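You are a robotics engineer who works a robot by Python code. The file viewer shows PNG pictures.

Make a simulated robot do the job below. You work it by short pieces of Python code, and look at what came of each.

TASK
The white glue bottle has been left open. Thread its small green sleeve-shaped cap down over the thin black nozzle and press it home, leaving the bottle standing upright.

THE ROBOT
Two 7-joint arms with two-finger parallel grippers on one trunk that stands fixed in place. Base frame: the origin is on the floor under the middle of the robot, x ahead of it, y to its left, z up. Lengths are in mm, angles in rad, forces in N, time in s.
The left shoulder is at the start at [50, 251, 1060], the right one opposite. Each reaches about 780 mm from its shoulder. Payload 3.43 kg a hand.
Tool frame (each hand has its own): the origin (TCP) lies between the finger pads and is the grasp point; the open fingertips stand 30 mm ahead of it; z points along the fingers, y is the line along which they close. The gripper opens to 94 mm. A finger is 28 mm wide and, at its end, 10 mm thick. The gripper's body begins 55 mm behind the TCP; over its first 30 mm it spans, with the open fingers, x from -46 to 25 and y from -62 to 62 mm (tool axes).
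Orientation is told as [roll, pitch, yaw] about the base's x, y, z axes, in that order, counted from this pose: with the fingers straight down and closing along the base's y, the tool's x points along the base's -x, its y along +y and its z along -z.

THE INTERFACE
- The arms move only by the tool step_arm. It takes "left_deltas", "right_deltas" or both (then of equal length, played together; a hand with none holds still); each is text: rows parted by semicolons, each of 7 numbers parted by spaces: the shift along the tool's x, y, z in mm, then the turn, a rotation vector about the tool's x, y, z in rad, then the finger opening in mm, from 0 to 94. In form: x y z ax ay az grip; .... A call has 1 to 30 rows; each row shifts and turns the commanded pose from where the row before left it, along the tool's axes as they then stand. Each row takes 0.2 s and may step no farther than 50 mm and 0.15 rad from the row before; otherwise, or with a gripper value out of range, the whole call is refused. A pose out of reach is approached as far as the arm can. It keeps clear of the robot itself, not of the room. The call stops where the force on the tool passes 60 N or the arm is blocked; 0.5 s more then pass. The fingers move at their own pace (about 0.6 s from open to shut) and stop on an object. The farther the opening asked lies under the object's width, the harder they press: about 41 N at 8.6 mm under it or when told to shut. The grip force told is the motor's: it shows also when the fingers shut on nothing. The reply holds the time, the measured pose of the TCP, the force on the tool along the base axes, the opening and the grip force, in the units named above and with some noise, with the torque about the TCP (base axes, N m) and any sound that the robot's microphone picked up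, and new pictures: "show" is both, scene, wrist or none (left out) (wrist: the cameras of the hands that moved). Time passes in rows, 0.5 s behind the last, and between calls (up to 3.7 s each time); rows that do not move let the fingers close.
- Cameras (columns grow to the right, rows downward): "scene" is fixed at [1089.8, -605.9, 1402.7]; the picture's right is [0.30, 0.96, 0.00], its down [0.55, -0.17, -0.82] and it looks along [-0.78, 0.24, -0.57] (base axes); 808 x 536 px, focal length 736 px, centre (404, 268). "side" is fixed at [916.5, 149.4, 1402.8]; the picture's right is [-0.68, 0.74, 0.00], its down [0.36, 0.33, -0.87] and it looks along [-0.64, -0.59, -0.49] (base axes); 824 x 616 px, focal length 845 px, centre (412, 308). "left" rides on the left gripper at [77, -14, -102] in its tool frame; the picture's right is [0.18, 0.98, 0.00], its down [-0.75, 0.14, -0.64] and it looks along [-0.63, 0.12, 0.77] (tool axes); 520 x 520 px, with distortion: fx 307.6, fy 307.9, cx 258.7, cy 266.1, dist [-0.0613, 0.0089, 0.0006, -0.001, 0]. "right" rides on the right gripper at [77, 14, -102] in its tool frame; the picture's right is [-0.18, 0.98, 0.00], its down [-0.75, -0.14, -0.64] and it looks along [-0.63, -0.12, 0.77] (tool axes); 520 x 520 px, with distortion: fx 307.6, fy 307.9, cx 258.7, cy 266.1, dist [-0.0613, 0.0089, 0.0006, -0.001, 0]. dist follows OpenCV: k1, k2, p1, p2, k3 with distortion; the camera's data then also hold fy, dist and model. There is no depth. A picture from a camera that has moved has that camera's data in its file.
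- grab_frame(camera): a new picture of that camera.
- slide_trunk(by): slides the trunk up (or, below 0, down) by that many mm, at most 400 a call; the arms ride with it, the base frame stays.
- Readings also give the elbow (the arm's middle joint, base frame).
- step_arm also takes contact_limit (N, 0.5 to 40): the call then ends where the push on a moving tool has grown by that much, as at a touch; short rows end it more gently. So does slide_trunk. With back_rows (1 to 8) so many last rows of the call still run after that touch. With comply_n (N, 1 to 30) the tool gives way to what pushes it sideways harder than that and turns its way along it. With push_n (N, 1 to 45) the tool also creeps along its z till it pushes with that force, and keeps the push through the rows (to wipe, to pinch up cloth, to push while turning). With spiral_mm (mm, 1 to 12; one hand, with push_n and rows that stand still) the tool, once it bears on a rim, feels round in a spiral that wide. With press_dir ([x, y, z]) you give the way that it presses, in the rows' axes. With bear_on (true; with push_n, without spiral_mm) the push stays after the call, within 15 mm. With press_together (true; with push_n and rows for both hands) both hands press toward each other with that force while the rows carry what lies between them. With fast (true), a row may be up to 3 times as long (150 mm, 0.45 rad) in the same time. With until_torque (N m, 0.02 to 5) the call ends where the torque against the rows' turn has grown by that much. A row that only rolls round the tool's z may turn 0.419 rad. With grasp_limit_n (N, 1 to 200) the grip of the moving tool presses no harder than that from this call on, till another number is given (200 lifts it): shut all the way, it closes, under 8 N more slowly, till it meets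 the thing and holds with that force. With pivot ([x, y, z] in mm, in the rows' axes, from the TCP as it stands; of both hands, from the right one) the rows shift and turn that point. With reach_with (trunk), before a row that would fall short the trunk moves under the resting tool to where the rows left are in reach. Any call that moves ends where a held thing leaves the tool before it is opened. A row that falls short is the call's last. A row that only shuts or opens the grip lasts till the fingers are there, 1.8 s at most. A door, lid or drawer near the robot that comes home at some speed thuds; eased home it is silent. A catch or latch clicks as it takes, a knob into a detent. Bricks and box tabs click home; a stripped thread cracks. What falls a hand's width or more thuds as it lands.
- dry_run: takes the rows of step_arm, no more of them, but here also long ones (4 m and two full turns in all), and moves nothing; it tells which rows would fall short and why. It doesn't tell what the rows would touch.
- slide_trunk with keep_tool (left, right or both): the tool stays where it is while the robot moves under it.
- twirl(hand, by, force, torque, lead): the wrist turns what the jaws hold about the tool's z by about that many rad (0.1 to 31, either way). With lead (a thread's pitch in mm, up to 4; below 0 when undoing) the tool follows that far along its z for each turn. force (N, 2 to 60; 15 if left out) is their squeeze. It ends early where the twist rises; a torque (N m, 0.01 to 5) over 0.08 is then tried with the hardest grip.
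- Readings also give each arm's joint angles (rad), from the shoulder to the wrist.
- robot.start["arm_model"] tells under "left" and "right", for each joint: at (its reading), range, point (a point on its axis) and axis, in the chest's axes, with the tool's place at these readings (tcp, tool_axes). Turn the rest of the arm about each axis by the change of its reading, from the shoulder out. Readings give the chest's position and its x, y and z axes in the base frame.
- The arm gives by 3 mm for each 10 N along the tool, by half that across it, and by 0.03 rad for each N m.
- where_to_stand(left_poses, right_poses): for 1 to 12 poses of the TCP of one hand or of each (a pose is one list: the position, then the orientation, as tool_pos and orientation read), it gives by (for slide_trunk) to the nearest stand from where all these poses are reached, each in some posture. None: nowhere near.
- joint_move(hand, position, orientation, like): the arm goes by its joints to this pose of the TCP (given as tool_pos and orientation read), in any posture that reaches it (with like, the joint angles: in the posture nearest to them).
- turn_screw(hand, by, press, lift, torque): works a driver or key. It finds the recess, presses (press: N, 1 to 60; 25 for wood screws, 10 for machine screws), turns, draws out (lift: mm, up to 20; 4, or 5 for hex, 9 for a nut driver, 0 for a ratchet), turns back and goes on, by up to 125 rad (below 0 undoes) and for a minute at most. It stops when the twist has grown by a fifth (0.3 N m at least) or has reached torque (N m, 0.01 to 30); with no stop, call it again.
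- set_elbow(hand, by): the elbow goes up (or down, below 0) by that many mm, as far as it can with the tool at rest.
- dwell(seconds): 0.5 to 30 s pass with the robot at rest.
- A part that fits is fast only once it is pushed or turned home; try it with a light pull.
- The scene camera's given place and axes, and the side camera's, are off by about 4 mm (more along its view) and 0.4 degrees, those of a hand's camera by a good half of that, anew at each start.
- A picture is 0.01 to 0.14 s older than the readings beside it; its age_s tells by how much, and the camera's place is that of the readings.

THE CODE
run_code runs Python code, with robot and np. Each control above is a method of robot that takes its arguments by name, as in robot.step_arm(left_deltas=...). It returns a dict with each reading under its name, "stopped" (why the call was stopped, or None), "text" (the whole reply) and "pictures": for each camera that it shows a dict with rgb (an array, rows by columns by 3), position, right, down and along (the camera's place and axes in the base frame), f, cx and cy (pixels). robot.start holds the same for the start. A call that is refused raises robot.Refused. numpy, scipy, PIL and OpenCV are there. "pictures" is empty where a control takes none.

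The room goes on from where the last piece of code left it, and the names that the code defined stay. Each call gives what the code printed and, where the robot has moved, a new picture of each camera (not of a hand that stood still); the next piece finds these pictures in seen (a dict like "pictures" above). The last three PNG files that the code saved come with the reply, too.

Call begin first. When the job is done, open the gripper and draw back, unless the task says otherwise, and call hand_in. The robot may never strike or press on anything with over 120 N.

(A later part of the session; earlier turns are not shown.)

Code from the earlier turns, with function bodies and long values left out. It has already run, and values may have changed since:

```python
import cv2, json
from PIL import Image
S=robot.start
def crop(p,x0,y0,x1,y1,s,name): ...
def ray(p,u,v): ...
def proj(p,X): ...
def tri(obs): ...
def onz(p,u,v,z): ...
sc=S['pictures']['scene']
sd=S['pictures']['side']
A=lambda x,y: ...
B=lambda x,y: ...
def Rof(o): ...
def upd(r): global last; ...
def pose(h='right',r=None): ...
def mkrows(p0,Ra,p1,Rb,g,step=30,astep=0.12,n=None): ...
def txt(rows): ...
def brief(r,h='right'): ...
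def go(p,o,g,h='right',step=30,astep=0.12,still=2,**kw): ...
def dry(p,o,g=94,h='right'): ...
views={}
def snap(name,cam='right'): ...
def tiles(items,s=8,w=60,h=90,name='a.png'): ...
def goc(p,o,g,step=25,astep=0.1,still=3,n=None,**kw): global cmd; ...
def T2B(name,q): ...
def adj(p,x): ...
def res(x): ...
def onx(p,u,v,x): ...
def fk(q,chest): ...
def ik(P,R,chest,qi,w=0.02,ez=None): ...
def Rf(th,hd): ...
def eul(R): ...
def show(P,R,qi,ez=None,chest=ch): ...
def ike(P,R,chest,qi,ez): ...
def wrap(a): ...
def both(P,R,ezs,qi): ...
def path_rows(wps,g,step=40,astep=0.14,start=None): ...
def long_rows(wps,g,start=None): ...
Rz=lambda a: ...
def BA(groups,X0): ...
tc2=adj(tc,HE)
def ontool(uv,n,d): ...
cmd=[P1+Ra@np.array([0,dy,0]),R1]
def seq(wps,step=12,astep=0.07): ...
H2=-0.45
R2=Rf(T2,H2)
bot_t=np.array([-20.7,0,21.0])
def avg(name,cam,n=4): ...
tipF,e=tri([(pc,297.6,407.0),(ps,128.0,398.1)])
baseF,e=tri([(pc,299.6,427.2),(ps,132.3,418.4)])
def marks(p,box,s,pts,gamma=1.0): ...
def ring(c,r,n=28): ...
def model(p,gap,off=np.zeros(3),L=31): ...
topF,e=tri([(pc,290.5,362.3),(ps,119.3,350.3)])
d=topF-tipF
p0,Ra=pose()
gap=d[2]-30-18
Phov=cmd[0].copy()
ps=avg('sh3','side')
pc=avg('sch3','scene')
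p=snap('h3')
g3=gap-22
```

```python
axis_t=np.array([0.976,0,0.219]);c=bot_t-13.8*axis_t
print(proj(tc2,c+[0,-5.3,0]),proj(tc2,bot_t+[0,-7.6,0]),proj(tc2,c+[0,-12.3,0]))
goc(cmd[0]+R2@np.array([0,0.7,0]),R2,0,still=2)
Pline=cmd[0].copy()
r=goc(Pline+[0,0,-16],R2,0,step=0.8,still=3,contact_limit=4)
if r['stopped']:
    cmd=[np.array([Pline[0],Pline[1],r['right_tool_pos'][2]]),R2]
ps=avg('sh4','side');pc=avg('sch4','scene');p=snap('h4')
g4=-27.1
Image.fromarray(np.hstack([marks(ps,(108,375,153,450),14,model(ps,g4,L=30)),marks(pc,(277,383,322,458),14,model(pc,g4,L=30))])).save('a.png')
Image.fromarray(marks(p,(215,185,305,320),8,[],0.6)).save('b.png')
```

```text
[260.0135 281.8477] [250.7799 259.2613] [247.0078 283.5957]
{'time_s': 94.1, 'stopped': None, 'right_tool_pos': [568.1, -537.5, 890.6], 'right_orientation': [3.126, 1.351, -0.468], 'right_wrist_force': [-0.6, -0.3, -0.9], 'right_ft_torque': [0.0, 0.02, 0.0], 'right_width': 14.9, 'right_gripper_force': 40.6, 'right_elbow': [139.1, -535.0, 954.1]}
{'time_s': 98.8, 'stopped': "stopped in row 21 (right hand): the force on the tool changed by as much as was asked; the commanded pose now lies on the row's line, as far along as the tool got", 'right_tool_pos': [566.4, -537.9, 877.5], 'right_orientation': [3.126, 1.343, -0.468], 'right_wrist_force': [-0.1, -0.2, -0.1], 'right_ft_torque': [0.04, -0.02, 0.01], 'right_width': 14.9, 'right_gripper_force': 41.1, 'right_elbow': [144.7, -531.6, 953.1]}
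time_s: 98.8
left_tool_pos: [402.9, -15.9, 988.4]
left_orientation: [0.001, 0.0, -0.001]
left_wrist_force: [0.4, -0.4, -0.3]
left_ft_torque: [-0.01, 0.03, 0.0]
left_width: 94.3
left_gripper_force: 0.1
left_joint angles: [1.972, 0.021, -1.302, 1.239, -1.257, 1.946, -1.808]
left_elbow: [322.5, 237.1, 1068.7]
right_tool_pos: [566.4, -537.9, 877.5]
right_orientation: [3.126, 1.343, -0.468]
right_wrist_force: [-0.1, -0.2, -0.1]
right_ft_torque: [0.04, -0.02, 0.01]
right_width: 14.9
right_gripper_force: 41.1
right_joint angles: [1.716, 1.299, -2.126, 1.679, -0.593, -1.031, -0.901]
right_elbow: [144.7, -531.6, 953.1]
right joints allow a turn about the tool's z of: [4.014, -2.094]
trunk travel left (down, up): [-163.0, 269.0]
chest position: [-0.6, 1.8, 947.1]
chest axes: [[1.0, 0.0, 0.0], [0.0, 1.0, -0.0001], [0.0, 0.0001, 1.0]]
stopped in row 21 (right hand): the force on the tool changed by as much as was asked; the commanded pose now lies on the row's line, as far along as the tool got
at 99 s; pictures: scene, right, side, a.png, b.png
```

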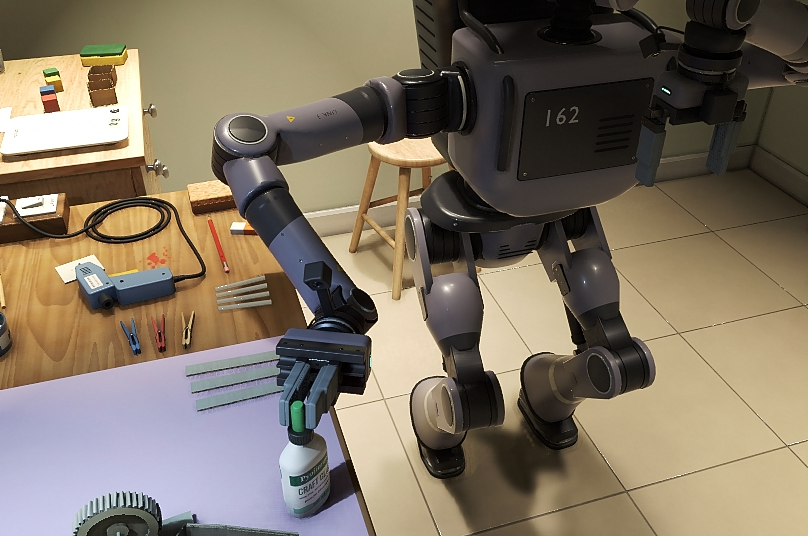

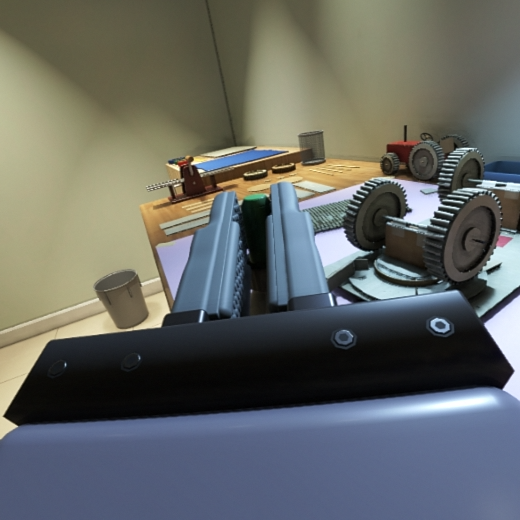

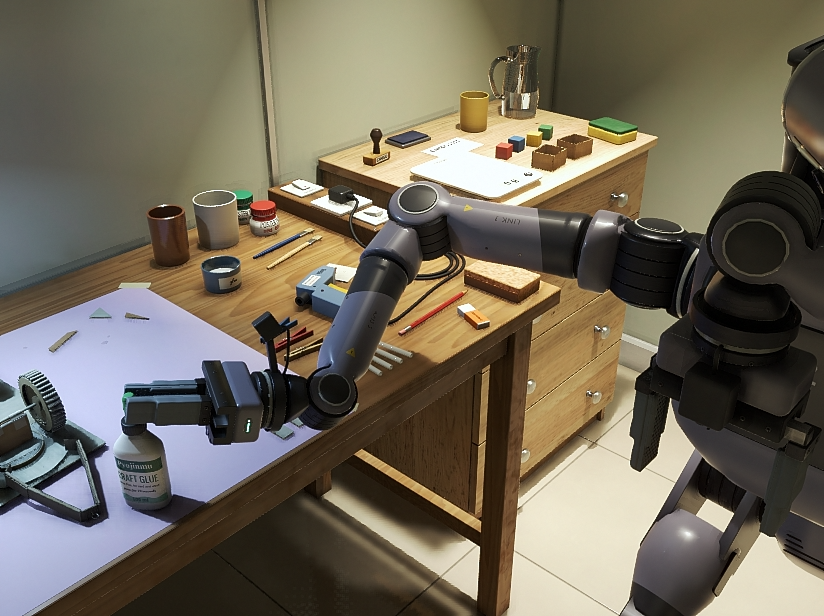

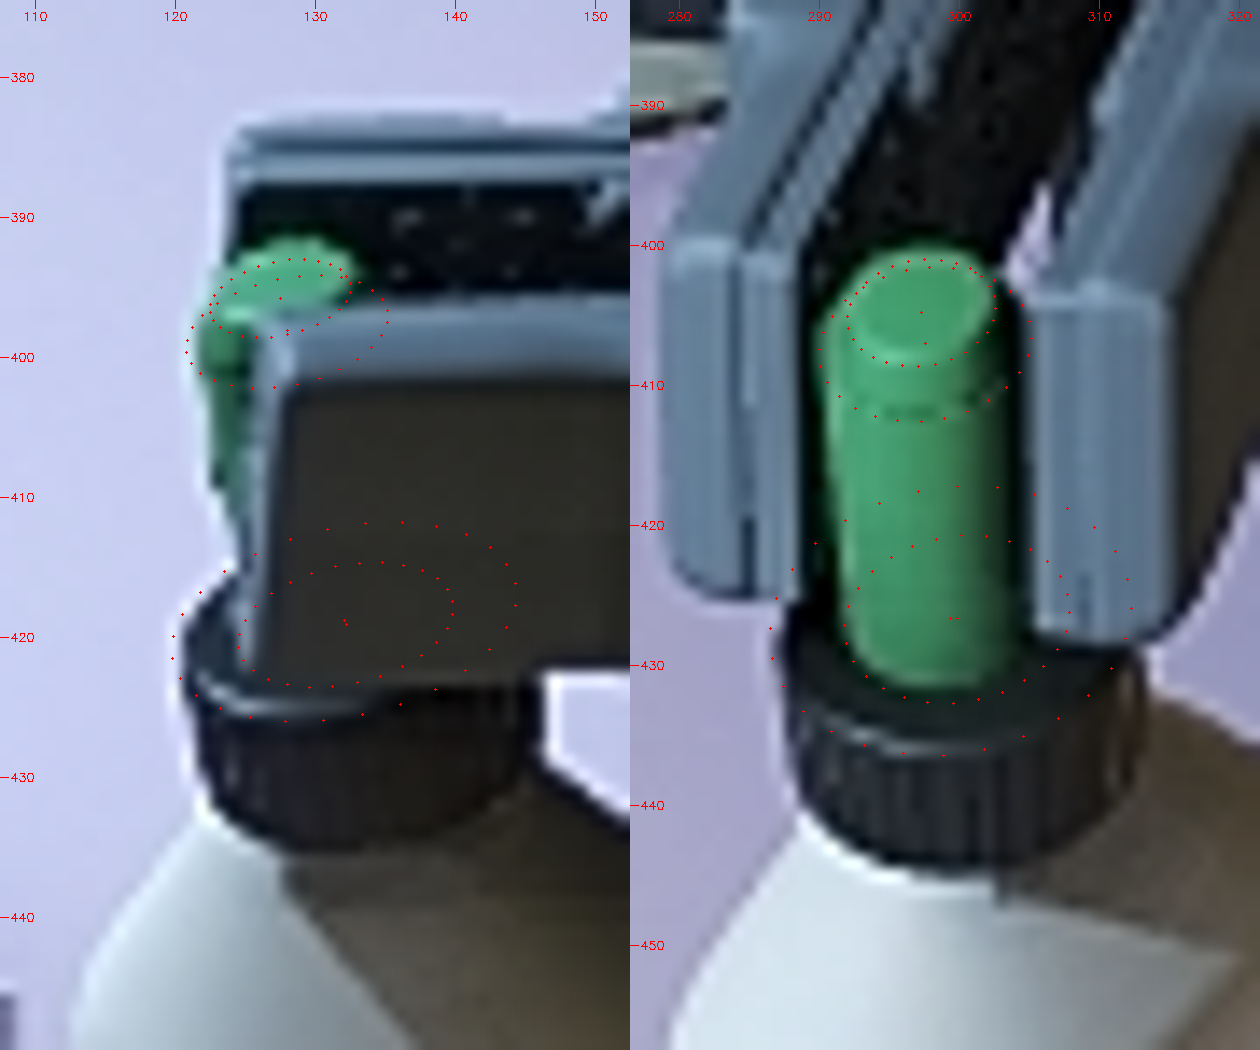

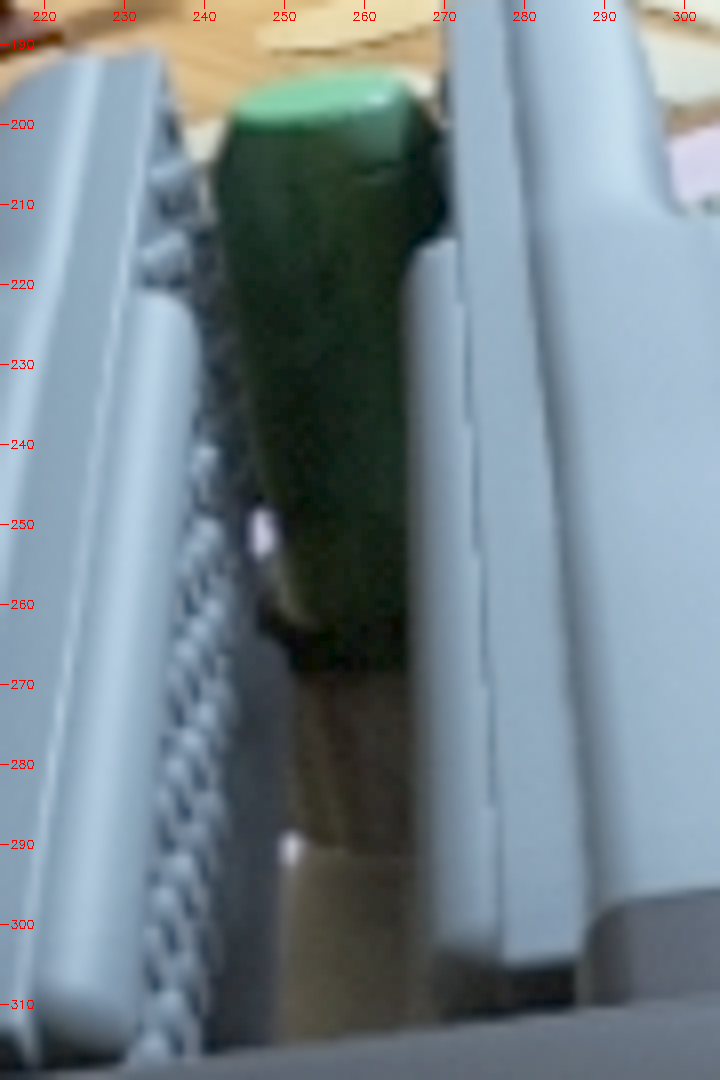

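```python
def sound(r): return [l for l in r['text'].split('\n') if 'heard' in l]
for i in range(8):
    r=goc(cmd[0]+[0,0,-0.8],R2,0,n=2,still=4);print(cmd[0][2],sound(r))
    F=np.array(r['right_wrist_force'])
    if r['stopped'] or np.linalg.norm(F)>14 or np.linalg.norm(F[:2])>4: break
ps=avg('sh5','side');pc=avg('sch5','scene');p=snap('h5')
Image.fromarray(np.hstack([marks(ps,(108,375,153,450),14,model(ps,g4,L=30)),marks(pc,(277,383,322,458),14,model(pc,g4,L=30))])).save('a.png')
Image.fromarray(np.hstack([marks(views[k],(230,185,285,300),10,[],0.55) for k in ('h4','h5')])).save('b.png')
```

```text
{'time_s': 100.0, 'stopped': None, 'right_tool_pos': [566.5, -537.9, 877.4], 'right_orientation': [3.128, 1.341, -0.467], 'right_wrist_force': [1.3, -0.2, 1.7], 'right_ft_torque': [0.0, -0.1, 0.0], 'right_width': 14.9, 'right_gripper_force': 41.1, 'right_elbow': [150.0, -533.8, 949.3]}
876.7 []
{'time_s': 101.3, 'stopped': None, 'right_tool_pos': [566.5, -537.9, 877.2], 'right_orientation': [3.127, 1.337, -0.467], 'right_wrist_force': [0.3, 0.3, 3.6], 'right_ft_torque': [-0.06, -0.09, 0.01], 'right_width': 14.9, 'right_gripper_force': 40.9, 'right_elbow': [150.0, -533.8, 949.3]}
875.9000000000001 []
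{'time_s': 102.6, 'stopped': None, 'right_tool_pos': [566.5, -537.9, 877.1], 'right_orientation': [3.13, 1.335, -0.466], 'right_wrist_force': [0.3, -0.7, 4.7], 'right_ft_torque': [-0.05, -0.12, 0.0], 'right_width': 14.9, 'right_gripper_force': 41.0, 'right_elbow': [148.1, -534.3, 950.3]}
875.1000000000001 []
{'time_s': 103.9, 'stopped': None, 'right_tool_pos': [566.7, -537.9, 877.1], 'right_orientation': [3.132, 1.333, -0.465], 'right_wrist_force': [0.3, -0.2, 6.4], 'right_ft_torque': [-0.06, -0.12, -0.01], 'right_width': 14.9, 'right_gripper_force': 40.9, 'right_elbow': [149.0, -530.1, 948.7]}
874.3000000000002 []
{'time_s': 105.2, 'stopped': None, 'right_tool_pos': [567.4, -537.4, 877.2], 'right_orientation': [3.133, 1.329, -0.463], 'right_wrist_force': [-0.4, 0.1, 7.4], 'right_ft_torque': [-0.08, -0.13, -0.03], 'right_width': 14.9, 'right_gripper_force': 41.0, 'right_elbow': [148.7, -531.8, 949.7]}
873.5000000000002 []
{'time_s': 106.5, 'stopped': None, 'right_tool_pos': [567.3, -537.4, 877.2], 'right_orientation': [3.133, 1.329, -0.463], 'right_wrist_force': [0.2, -1.0, 7.6], 'right_ft_torque': [-0.07, -0.18, -0.01], 'right_width': 14.9, 'right_gripper_force': 40.8, 'right_elbow': [148.7, -531.8, 949.7]}
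872.7000000000003 []
{'time_s': 107.8, 'stopped': None, 'right_tool_pos': [566.3, -536.6, 876.5], 'right_orientation': [3.134, 1.328, -0.462], 'right_wrist_force': [1.6, -1.5, 8.2], 'right_ft_torque': [-0.13, -0.22, -0.04], 'right_width': 14.9, 'right_gripper_force': 41.1, 'right_elbow': [146.1, -533.0, 948.9]}
871.9000000000003 ['heard: snap']
{'time_s': 109.1, 'stopped': None, 'right_tool_pos': [566.4, -536.5, 876.4], 'right_orientation': [3.134, 1.326, -0.462], 'right_wrist_force': [0.1, -0.4, 10.0], 'right_ft_torque': [-0.1, -0.19, -0.01], 'right_width': 14.9, 'right_gripper_force': 40.9, 'right_elbow': [149.2, -530.0, 947.2]}
871.1000000000004 []
at 109 s; pictures: scene, side, a.png, b.png
```

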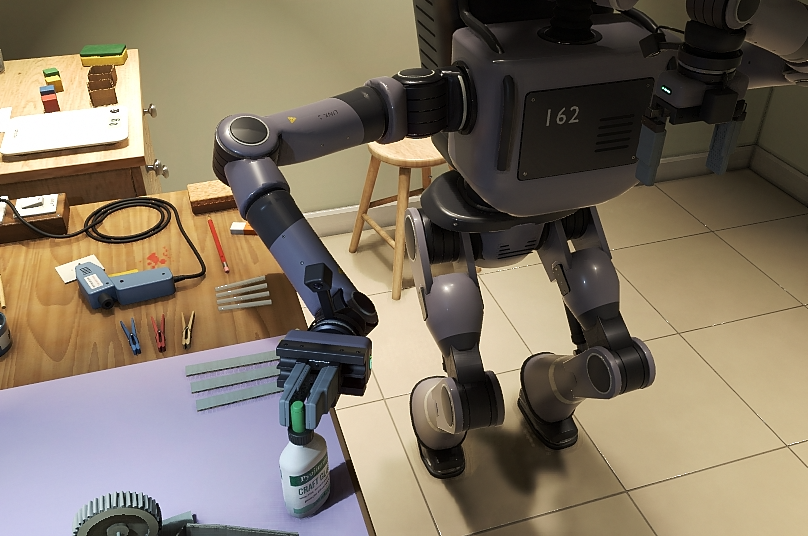

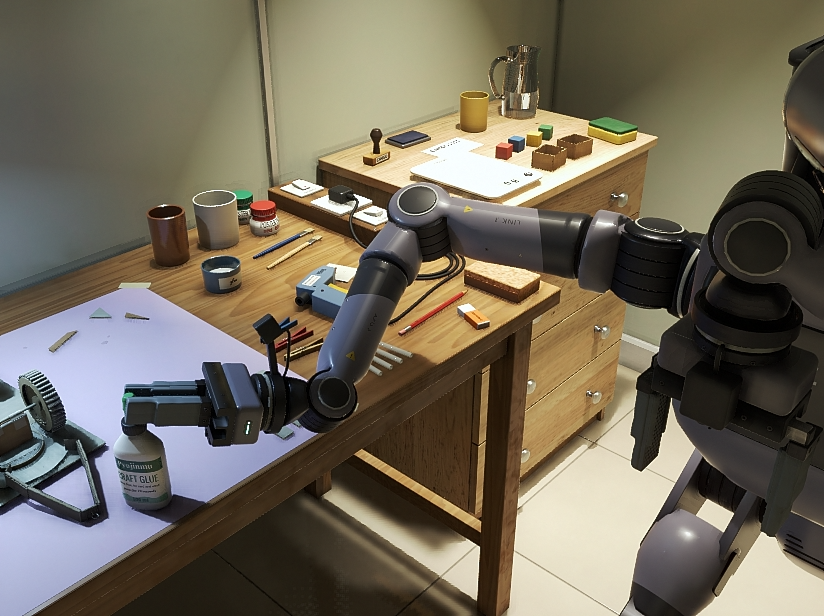

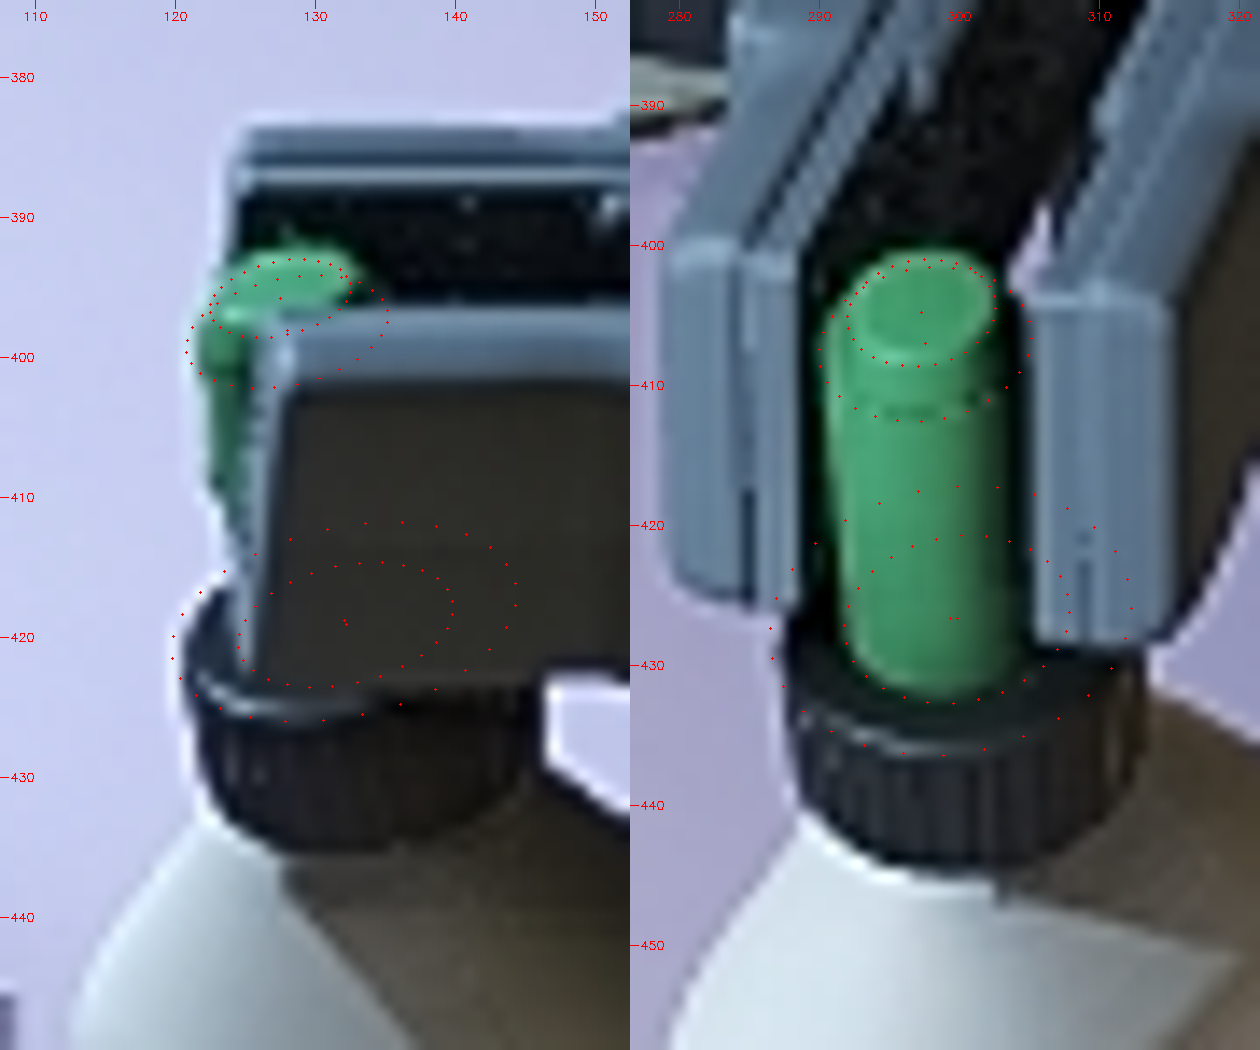

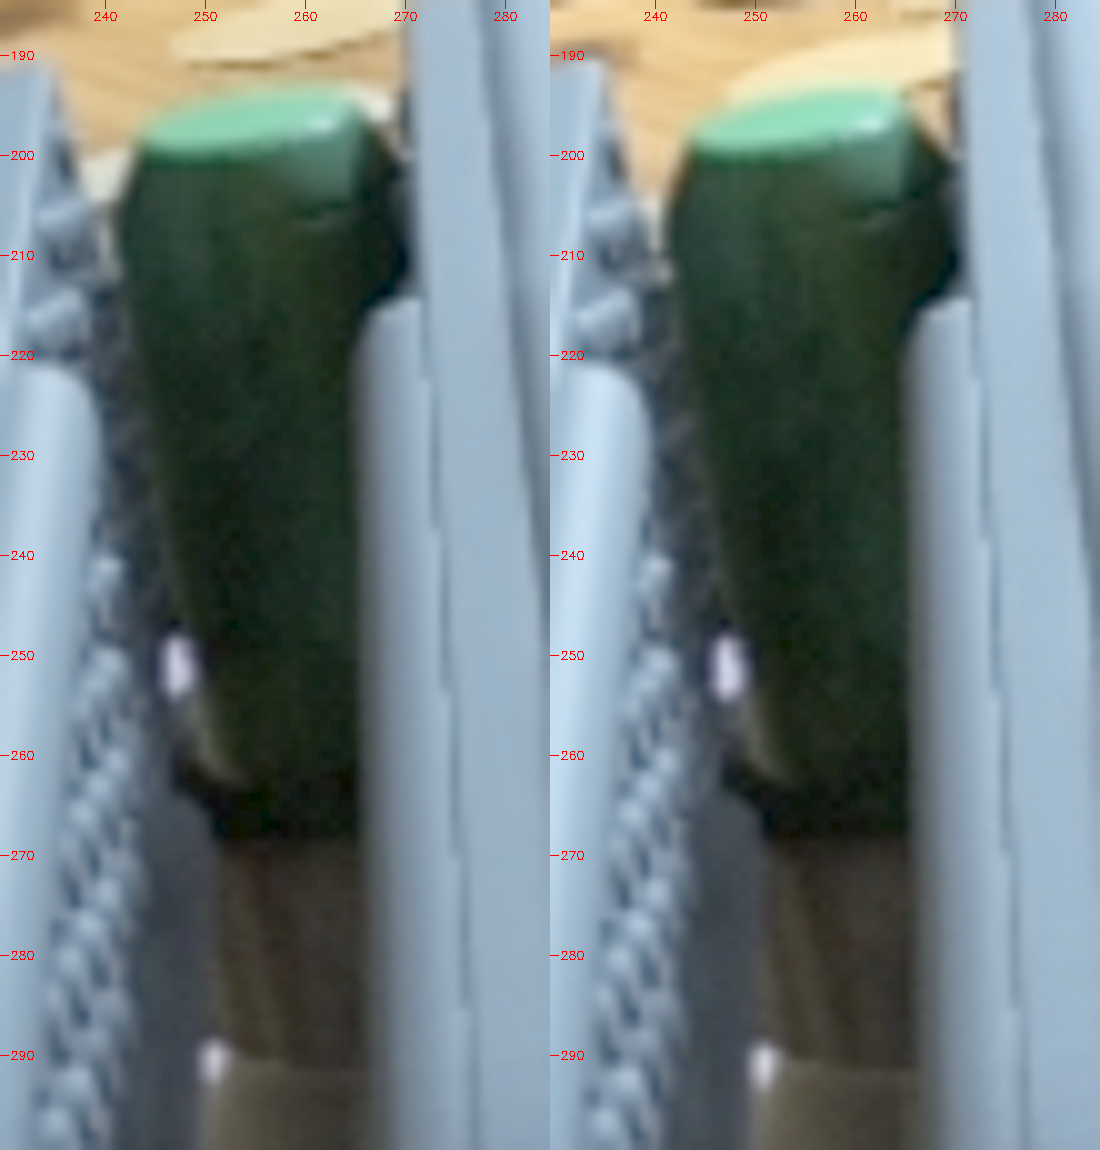

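```python
r=goc(cmd[0]+[0,0,-2],R2,0,n=4,still=4);print(sound(r))
a1=avg('sc_press','scene')
r=goc([cmd[0][0],cmd[0][1],877.0],R2,0,step=1,still=4);print(sound(r))
a2=avg('sc_rest','scene');b2=avg('sd_rest','side')
r=goc([cmd[0][0],cmd[0][1],880.5],R2,0,step=0.7,still=5);print(sound(r))
a3=avg('sc_pull','scene');b3=avg('sd_pull','side')
Image.fromarray(np.hstack([marks(a,(272,390,337,525),7,[]) for a in (a1,a2,a3)])).save('a.png')
def shift(pa,pb,box):
    x0,y0,x1,y1=box
    A_=cv2.cvtColor(pa['rgb'],cv2.COLOR_RGB2GRAY).astype(np.float32)[y0:y1,x0:x1];B_=cv2.cvtColor(pb['rgb'],cv2.COLOR_RGB2GRAY).astype(np.float32)[y0:y1,x0:x1]
    W=np.eye(2,3,dtype=np.float32)
    return cv2.findTransformECC(A_,B_,W,cv2.MOTION_TRANSLATION,(3,100,1e-6),None,1)[1][:,2]
print('label press->rest',shift(a1,a2,(286,462,326,508)),'rest->pull',shift(a2,a3,(286,462,326,508)))
print('cap press->rest',shift(a1,a2,(286,396,310,420)),'rest->pull',shift(a2,a3,(286,396,310,420)))
print('label side rest->pull',shift(b2,b3,(120,455,162,500)))
```

```text
{'time_s': 110.8, 'stopped': None, 'right_tool_pos': [566.6, -536.5, 876.3], 'right_orientation': [3.136, 1.324, -0.46], 'right_wrist_force': [-0.9, -0.2, 11.2], 'right_ft_torque': [-0.17, -0.23, 0.02], 'right_width': 14.9, 'right_gripper_force': 41.1, 'right_elbow': [149.2, -530.0, 947.2]}
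[]
{'time_s': 113.3, 'stopped': None, 'right_tool_pos': [567.0, -537.4, 877.4], 'right_orientation': [3.129, 1.335, -0.468], 'right_wrist_force': [0.8, -0.2, 3.5], 'right_ft_torque': [-0.1, -0.14, 0.0], 'right_width': 14.9, 'right_gripper_force': 41.6, 'right_elbow': [146.2, -532.5, 952.3]}
[]
{'time_s': 115.4, 'stopped': None, 'right_tool_pos': [566.0, -539.0, 878.8], 'right_orientation': [3.128, 1.342, -0.467], 'right_wrist_force': [-0.8, 0.9, -0.8], 'right_ft_torque': [0.0, 0.01, -0.03], 'right_width': 14.9, 'right_gripper_force': 40.9, 'right_elbow': [146.9, -535.5, 953.1]}
[]
label press->rest [ 0.2222 -0.3398] rest->pull [-0.68   -1.9232]
cap press->rest [-0.0523 -0.5679] rest->pull [-1.195  -1.6746]
label side rest->pull [ 0.8955 -2.0483]
at 115 s; pictures: scene, right, side, a.png
```

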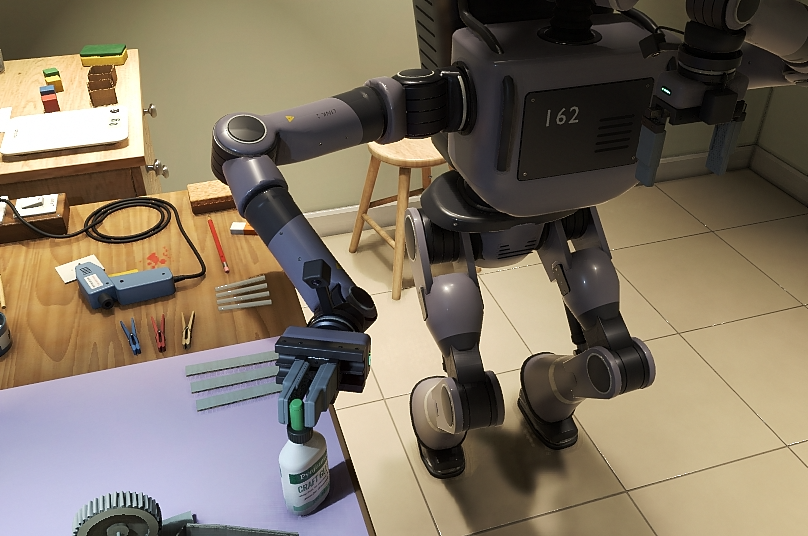

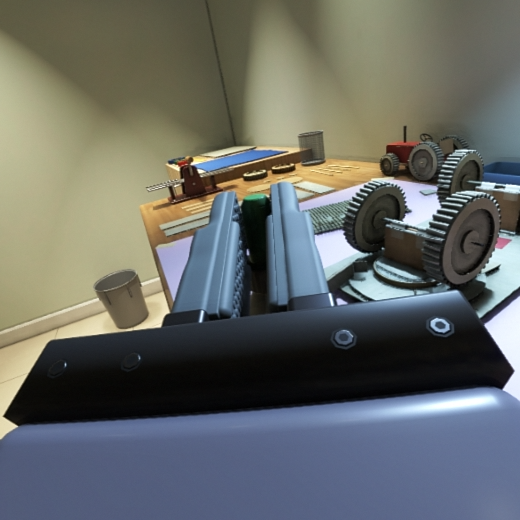

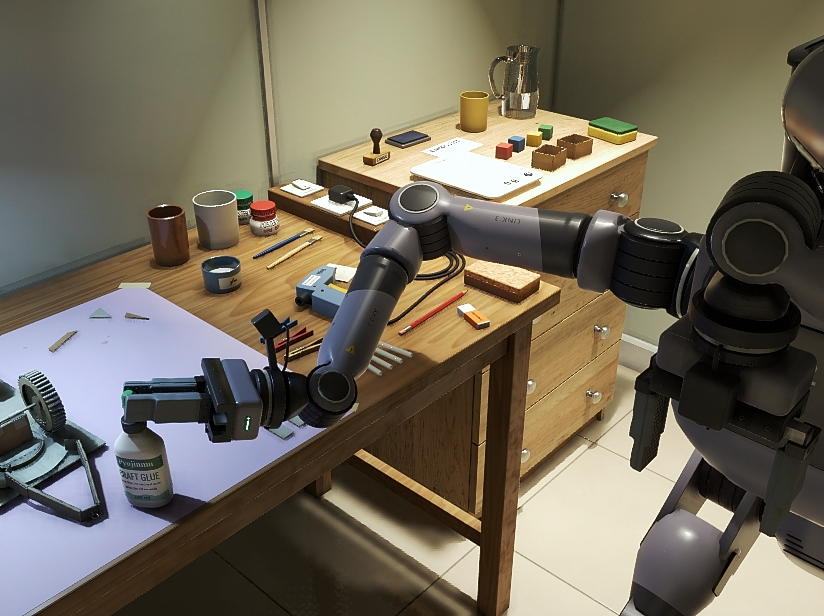

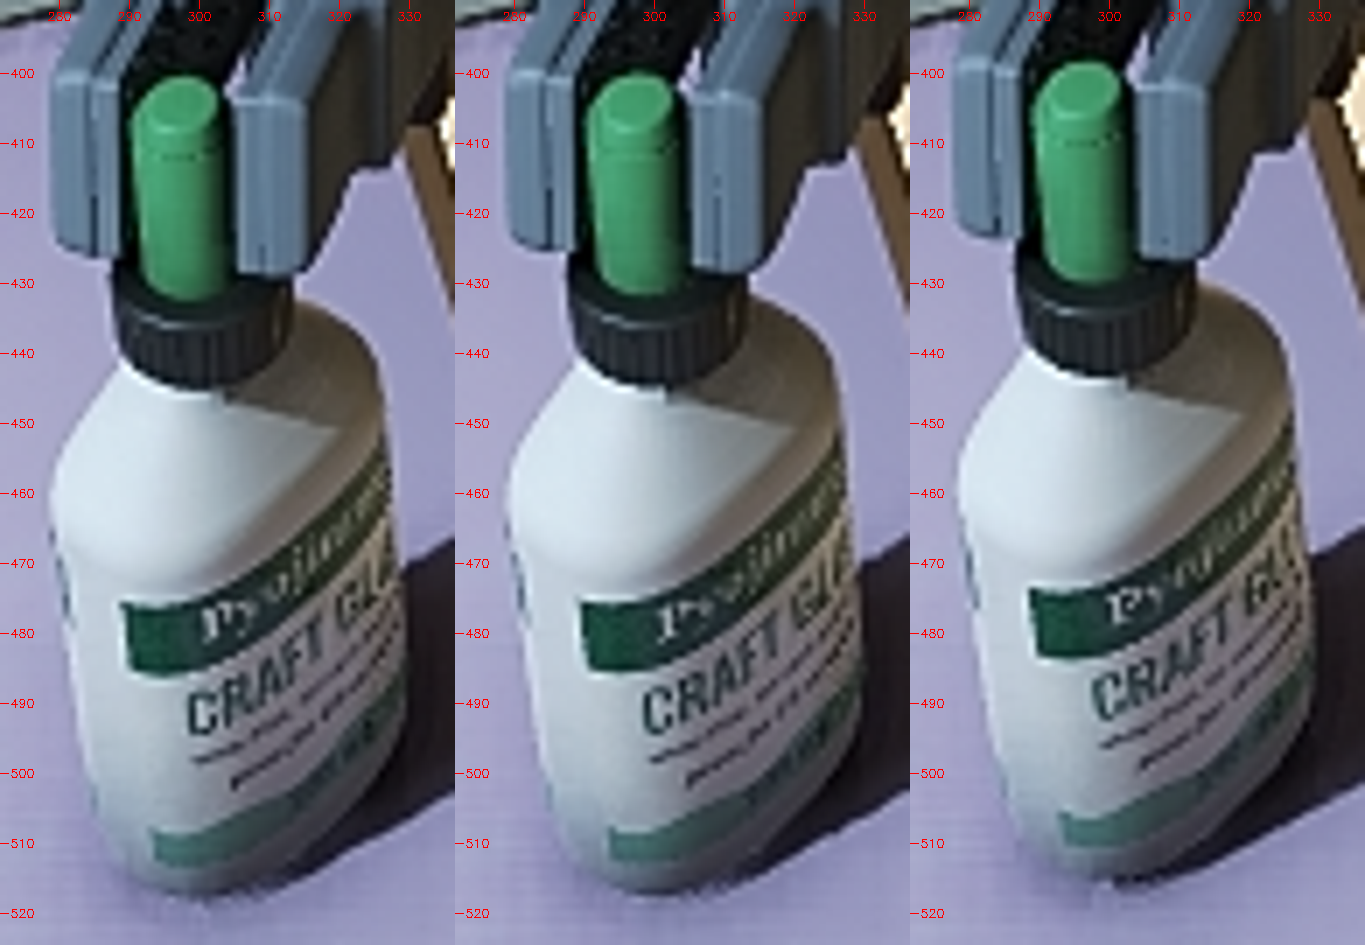

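```python
r=goc([cmd[0][0],cmd[0][1],875.5],R2,0,step=0.6,still=4);print(sound(r))
r=goc([cmd[0][0],cmd[0][1],877.3],R2,0,step=0.6,still=3);print(sound(r))
r=goc(cmd[0],R2,22,still=5);print(sound(r))
r=goc(cmd[0],R2,60,still=5);print(sound(r))
p=snap('e1');a4=avg('sc_open','scene')
print('label start->now',shift(S['pictures']['scene'],a4,(286,462,326,508)))
Image.fromarray(marks(p,(200,180,330,320),7,[],0.6)).save('b.png')
```

```text
{'time_s': 118.1, 'stopped': None, 'right_tool_pos': [565.7, -537.6, 878.5], 'right_orientation': [3.127, 1.336, -0.467], 'right_wrist_force': [-0.6, 0.9, 4.2], 'right_ft_torque': [-0.03, -0.09, -0.02], 'right_width': 14.9, 'right_gripper_force': 41.0, 'right_elbow': [148.7, -531.0, 947.5]}
[]
{'time_s': 119.4, 'stopped': None, 'right_tool_pos': [565.4, -537.9, 878.6], 'right_orientation': [3.132, 1.339, -0.461], 'right_wrist_force': [0.1, 0.5, 3.0], 'right_ft_torque': [-0.02, -0.15, 0.01], 'right_width': 14.9, 'right_gripper_force': 41.2, 'right_elbow': [147.5, -533.9, 949.0]}
[]
{'time_s': 121.2, 'stopped': None, 'right_tool_pos': [564.9, -538.5, 876.3], 'right_orientation': [3.123, 1.347, -0.469], 'right_wrist_force': [0.5, 0.4, 0.3], 'right_ft_torque': [-0.01, -0.02, 0.0], 'right_width': 21.9, 'right_gripper_force': 0.1, 'right_elbow': [144.6, -534.0, 952.4]}
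[]
{'time_s': 123.0, 'stopped': None, 'right_tool_pos': [564.9, -538.5, 876.4], 'right_orientation': [3.123, 1.347, -0.469], 'right_wrist_force': [-0.5, 0.7, -1.1], 'right_ft_torque': [0.0, 0.06, 0.0], 'right_width': 59.5, 'right_gripper_force': 0.0, 'right_elbow': [144.6, -534.0, 952.4]}
[]
label start->now [-0.0689 -1.1838]
at 123 s; pictures: scene, right, side, b.png
```

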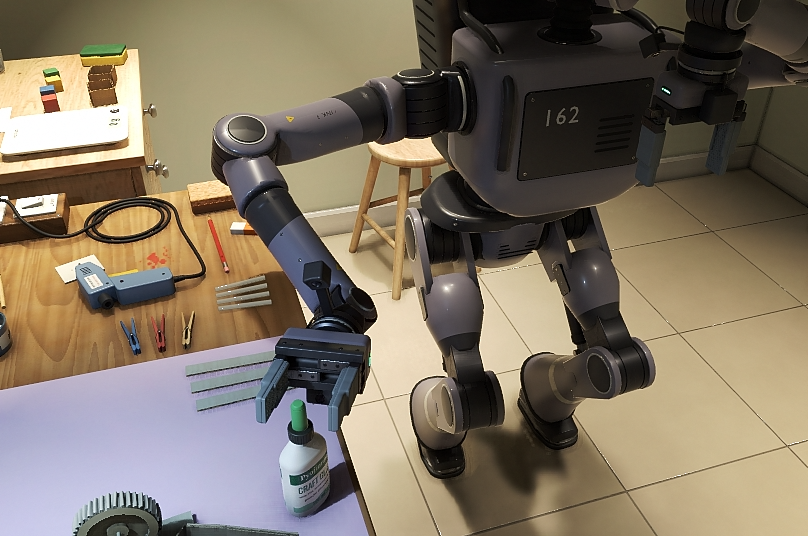

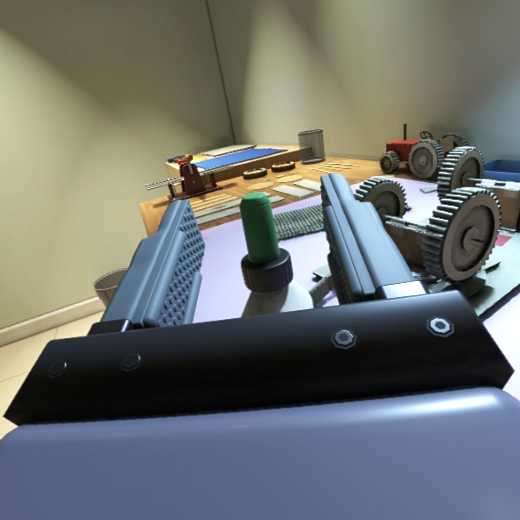

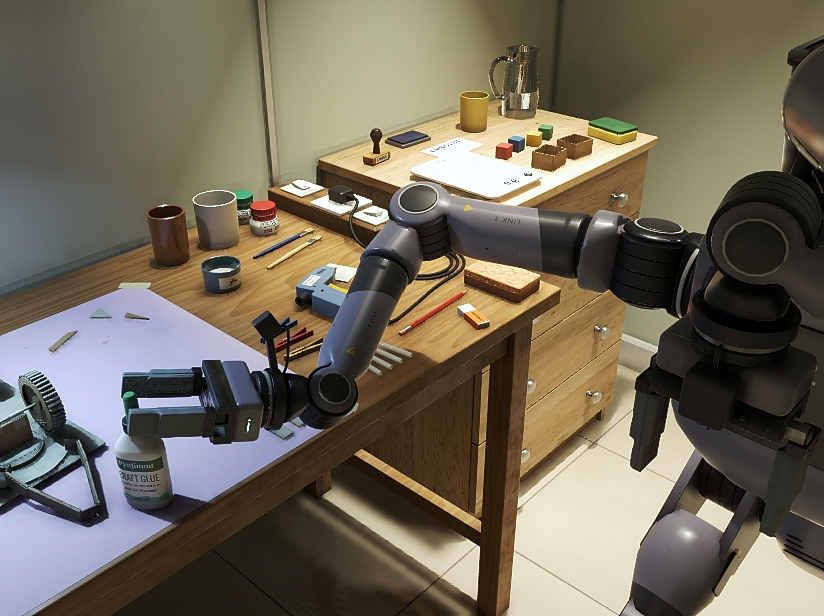

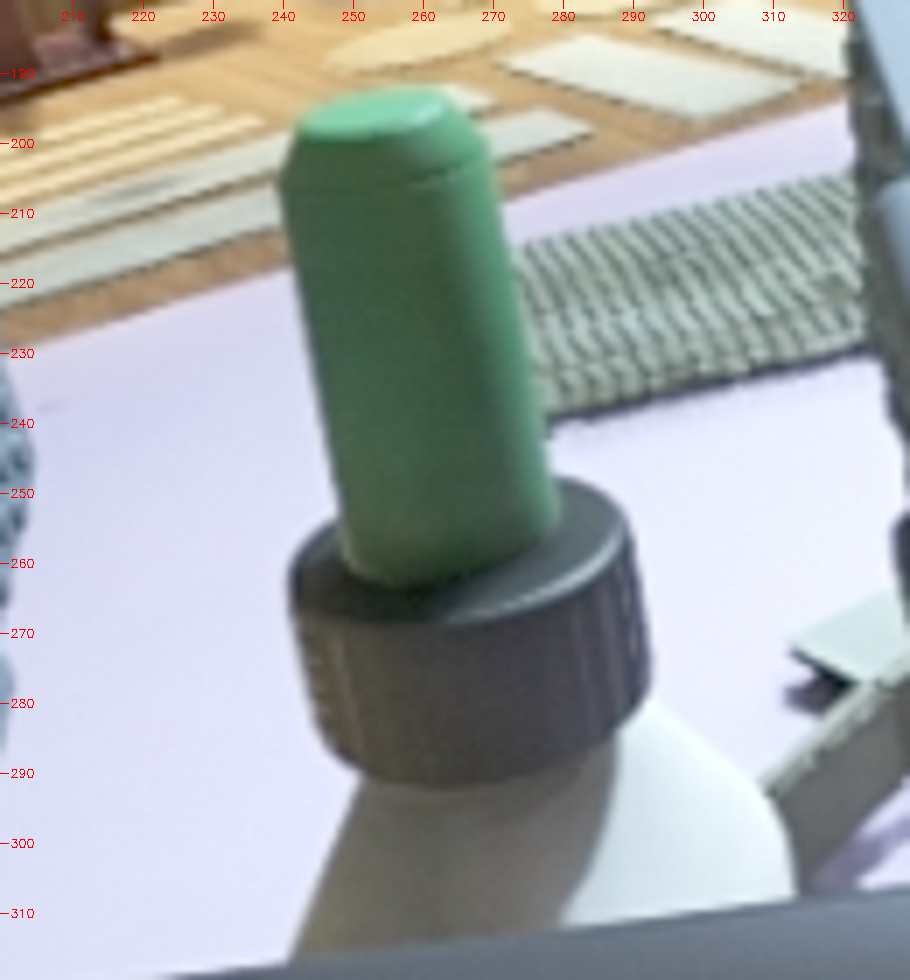

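```python
h2=np.array([np.cos(H2),np.sin(H2),0])
goc(cmd[0]-40*h2+[0,0,10],R2,70,step=8,still=2,contact_limit=5)
p=snap('e2')
goc(cmd[0]-70*h2+[0,0,90],R2,94,step=20,still=3)
r=upd(robot.dwell(seconds=2));print(sound(r))
ps=avg('sd_end','side');pc=avg('sc_end','scene')
Image.fromarray(np.hstack([marks(ps,(100,380,190,520),7,[]),marks(pc,(262,385,352,525),7,[])])).save('a.png')
dif=[np.abs(cv2.GaussianBlur(a['rgb'],(3,3),0).astype(int)-cv2.GaussianBlur(b['rgb'],(3,3),0).astype(int)).max(2).clip(0,85).astype(np.uint8)*3 for a,b in ((pc,sc),(ps,sd))]
Image.fromarray(np.hstack([dif[0][:,:420],dif[1][80:616,:620]])).save('b.png')
```

```text
{'time_s': 125.4, 'stopped': None, 'right_tool_pos': [532.1, -519.3, 887.1], 'right_orientation': [3.123, 1.347, -0.469], 'right_wrist_force': [0.7, 0.2, -0.7], 'right_ft_torque': [0.02, 0.01, -0.02], 'right_width': 69.6, 'right_gripper_force': 0.1, 'right_elbow': [117.2, -541.0, 946.7]}
{'time_s': 127.3, 'stopped': None, 'right_tool_pos': [467.8, -490.3, 976.0], 'right_orientation': [3.126, 1.347, -0.471], 'right_wrist_force': [0.0, -0.3, 0.1], 'right_ft_torque': [0.0, 0.01, 0.0], 'right_width': 93.5, 'right_gripper_force': 0.1, 'right_elbow': [50.5, -548.5, 938.7]}
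[]
at 129 s; pictures: scene, right, side, a.png, b.png
```

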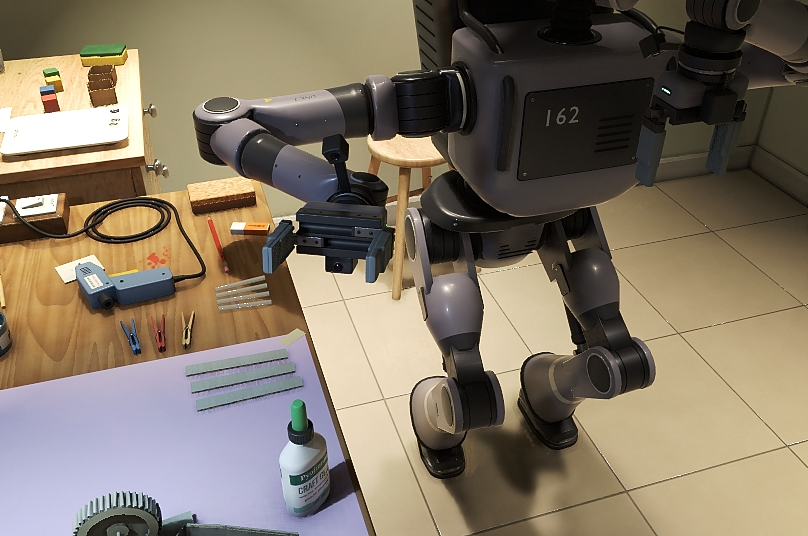

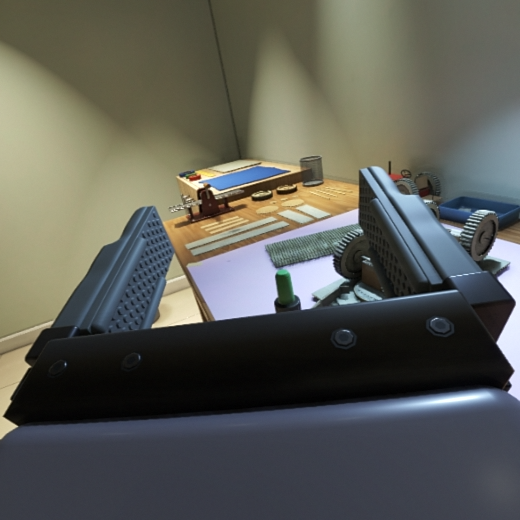

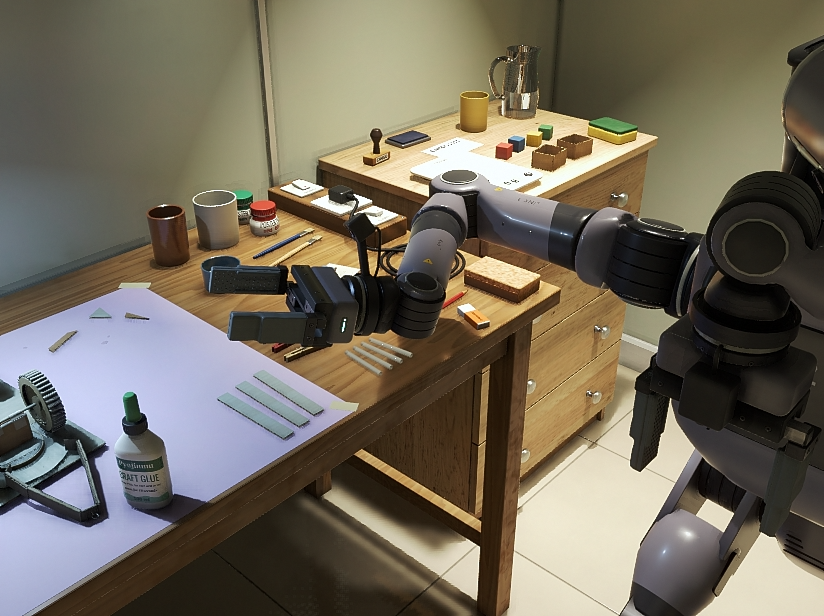

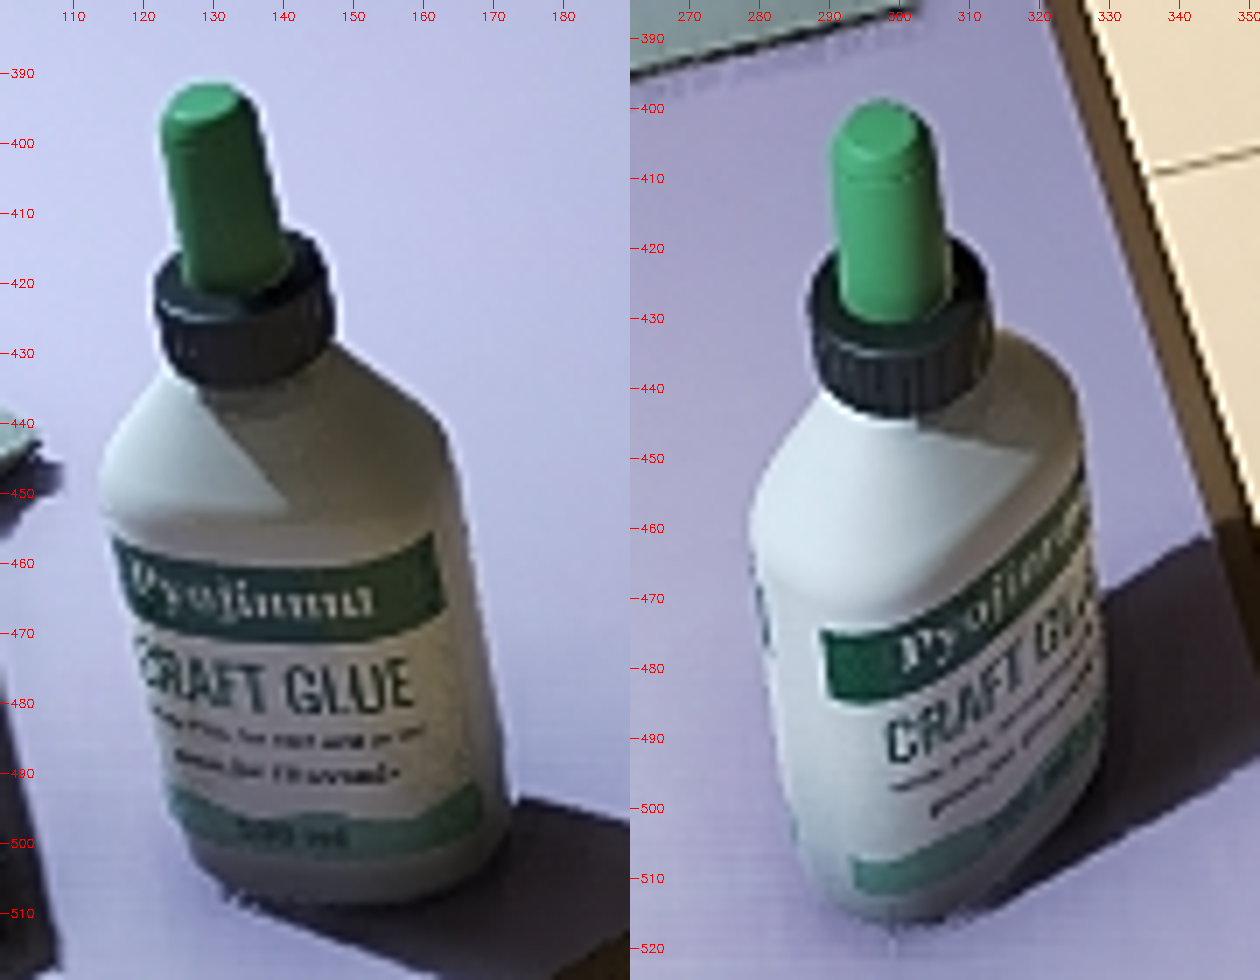

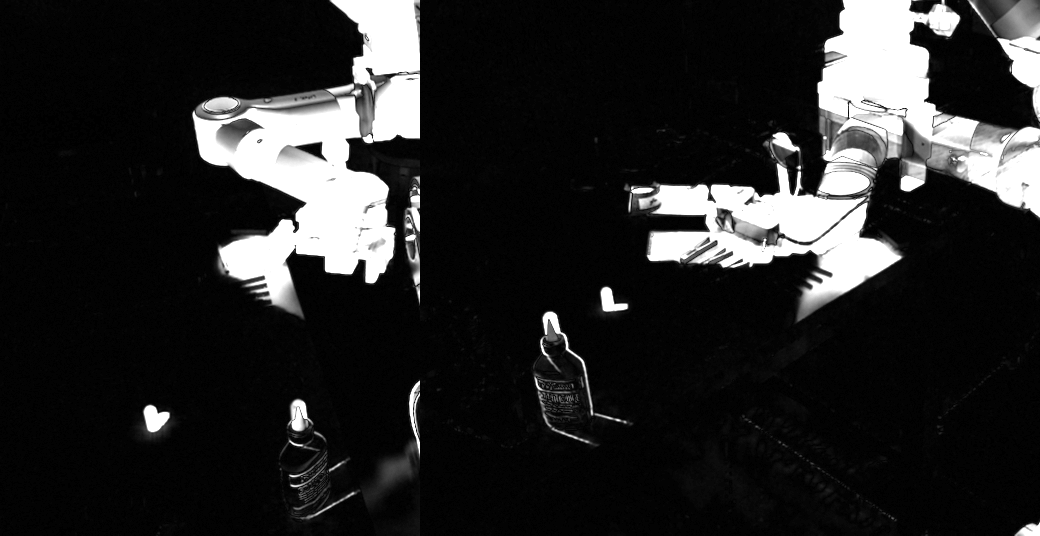

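Request:
hand_in()

```text
Handed in.
```

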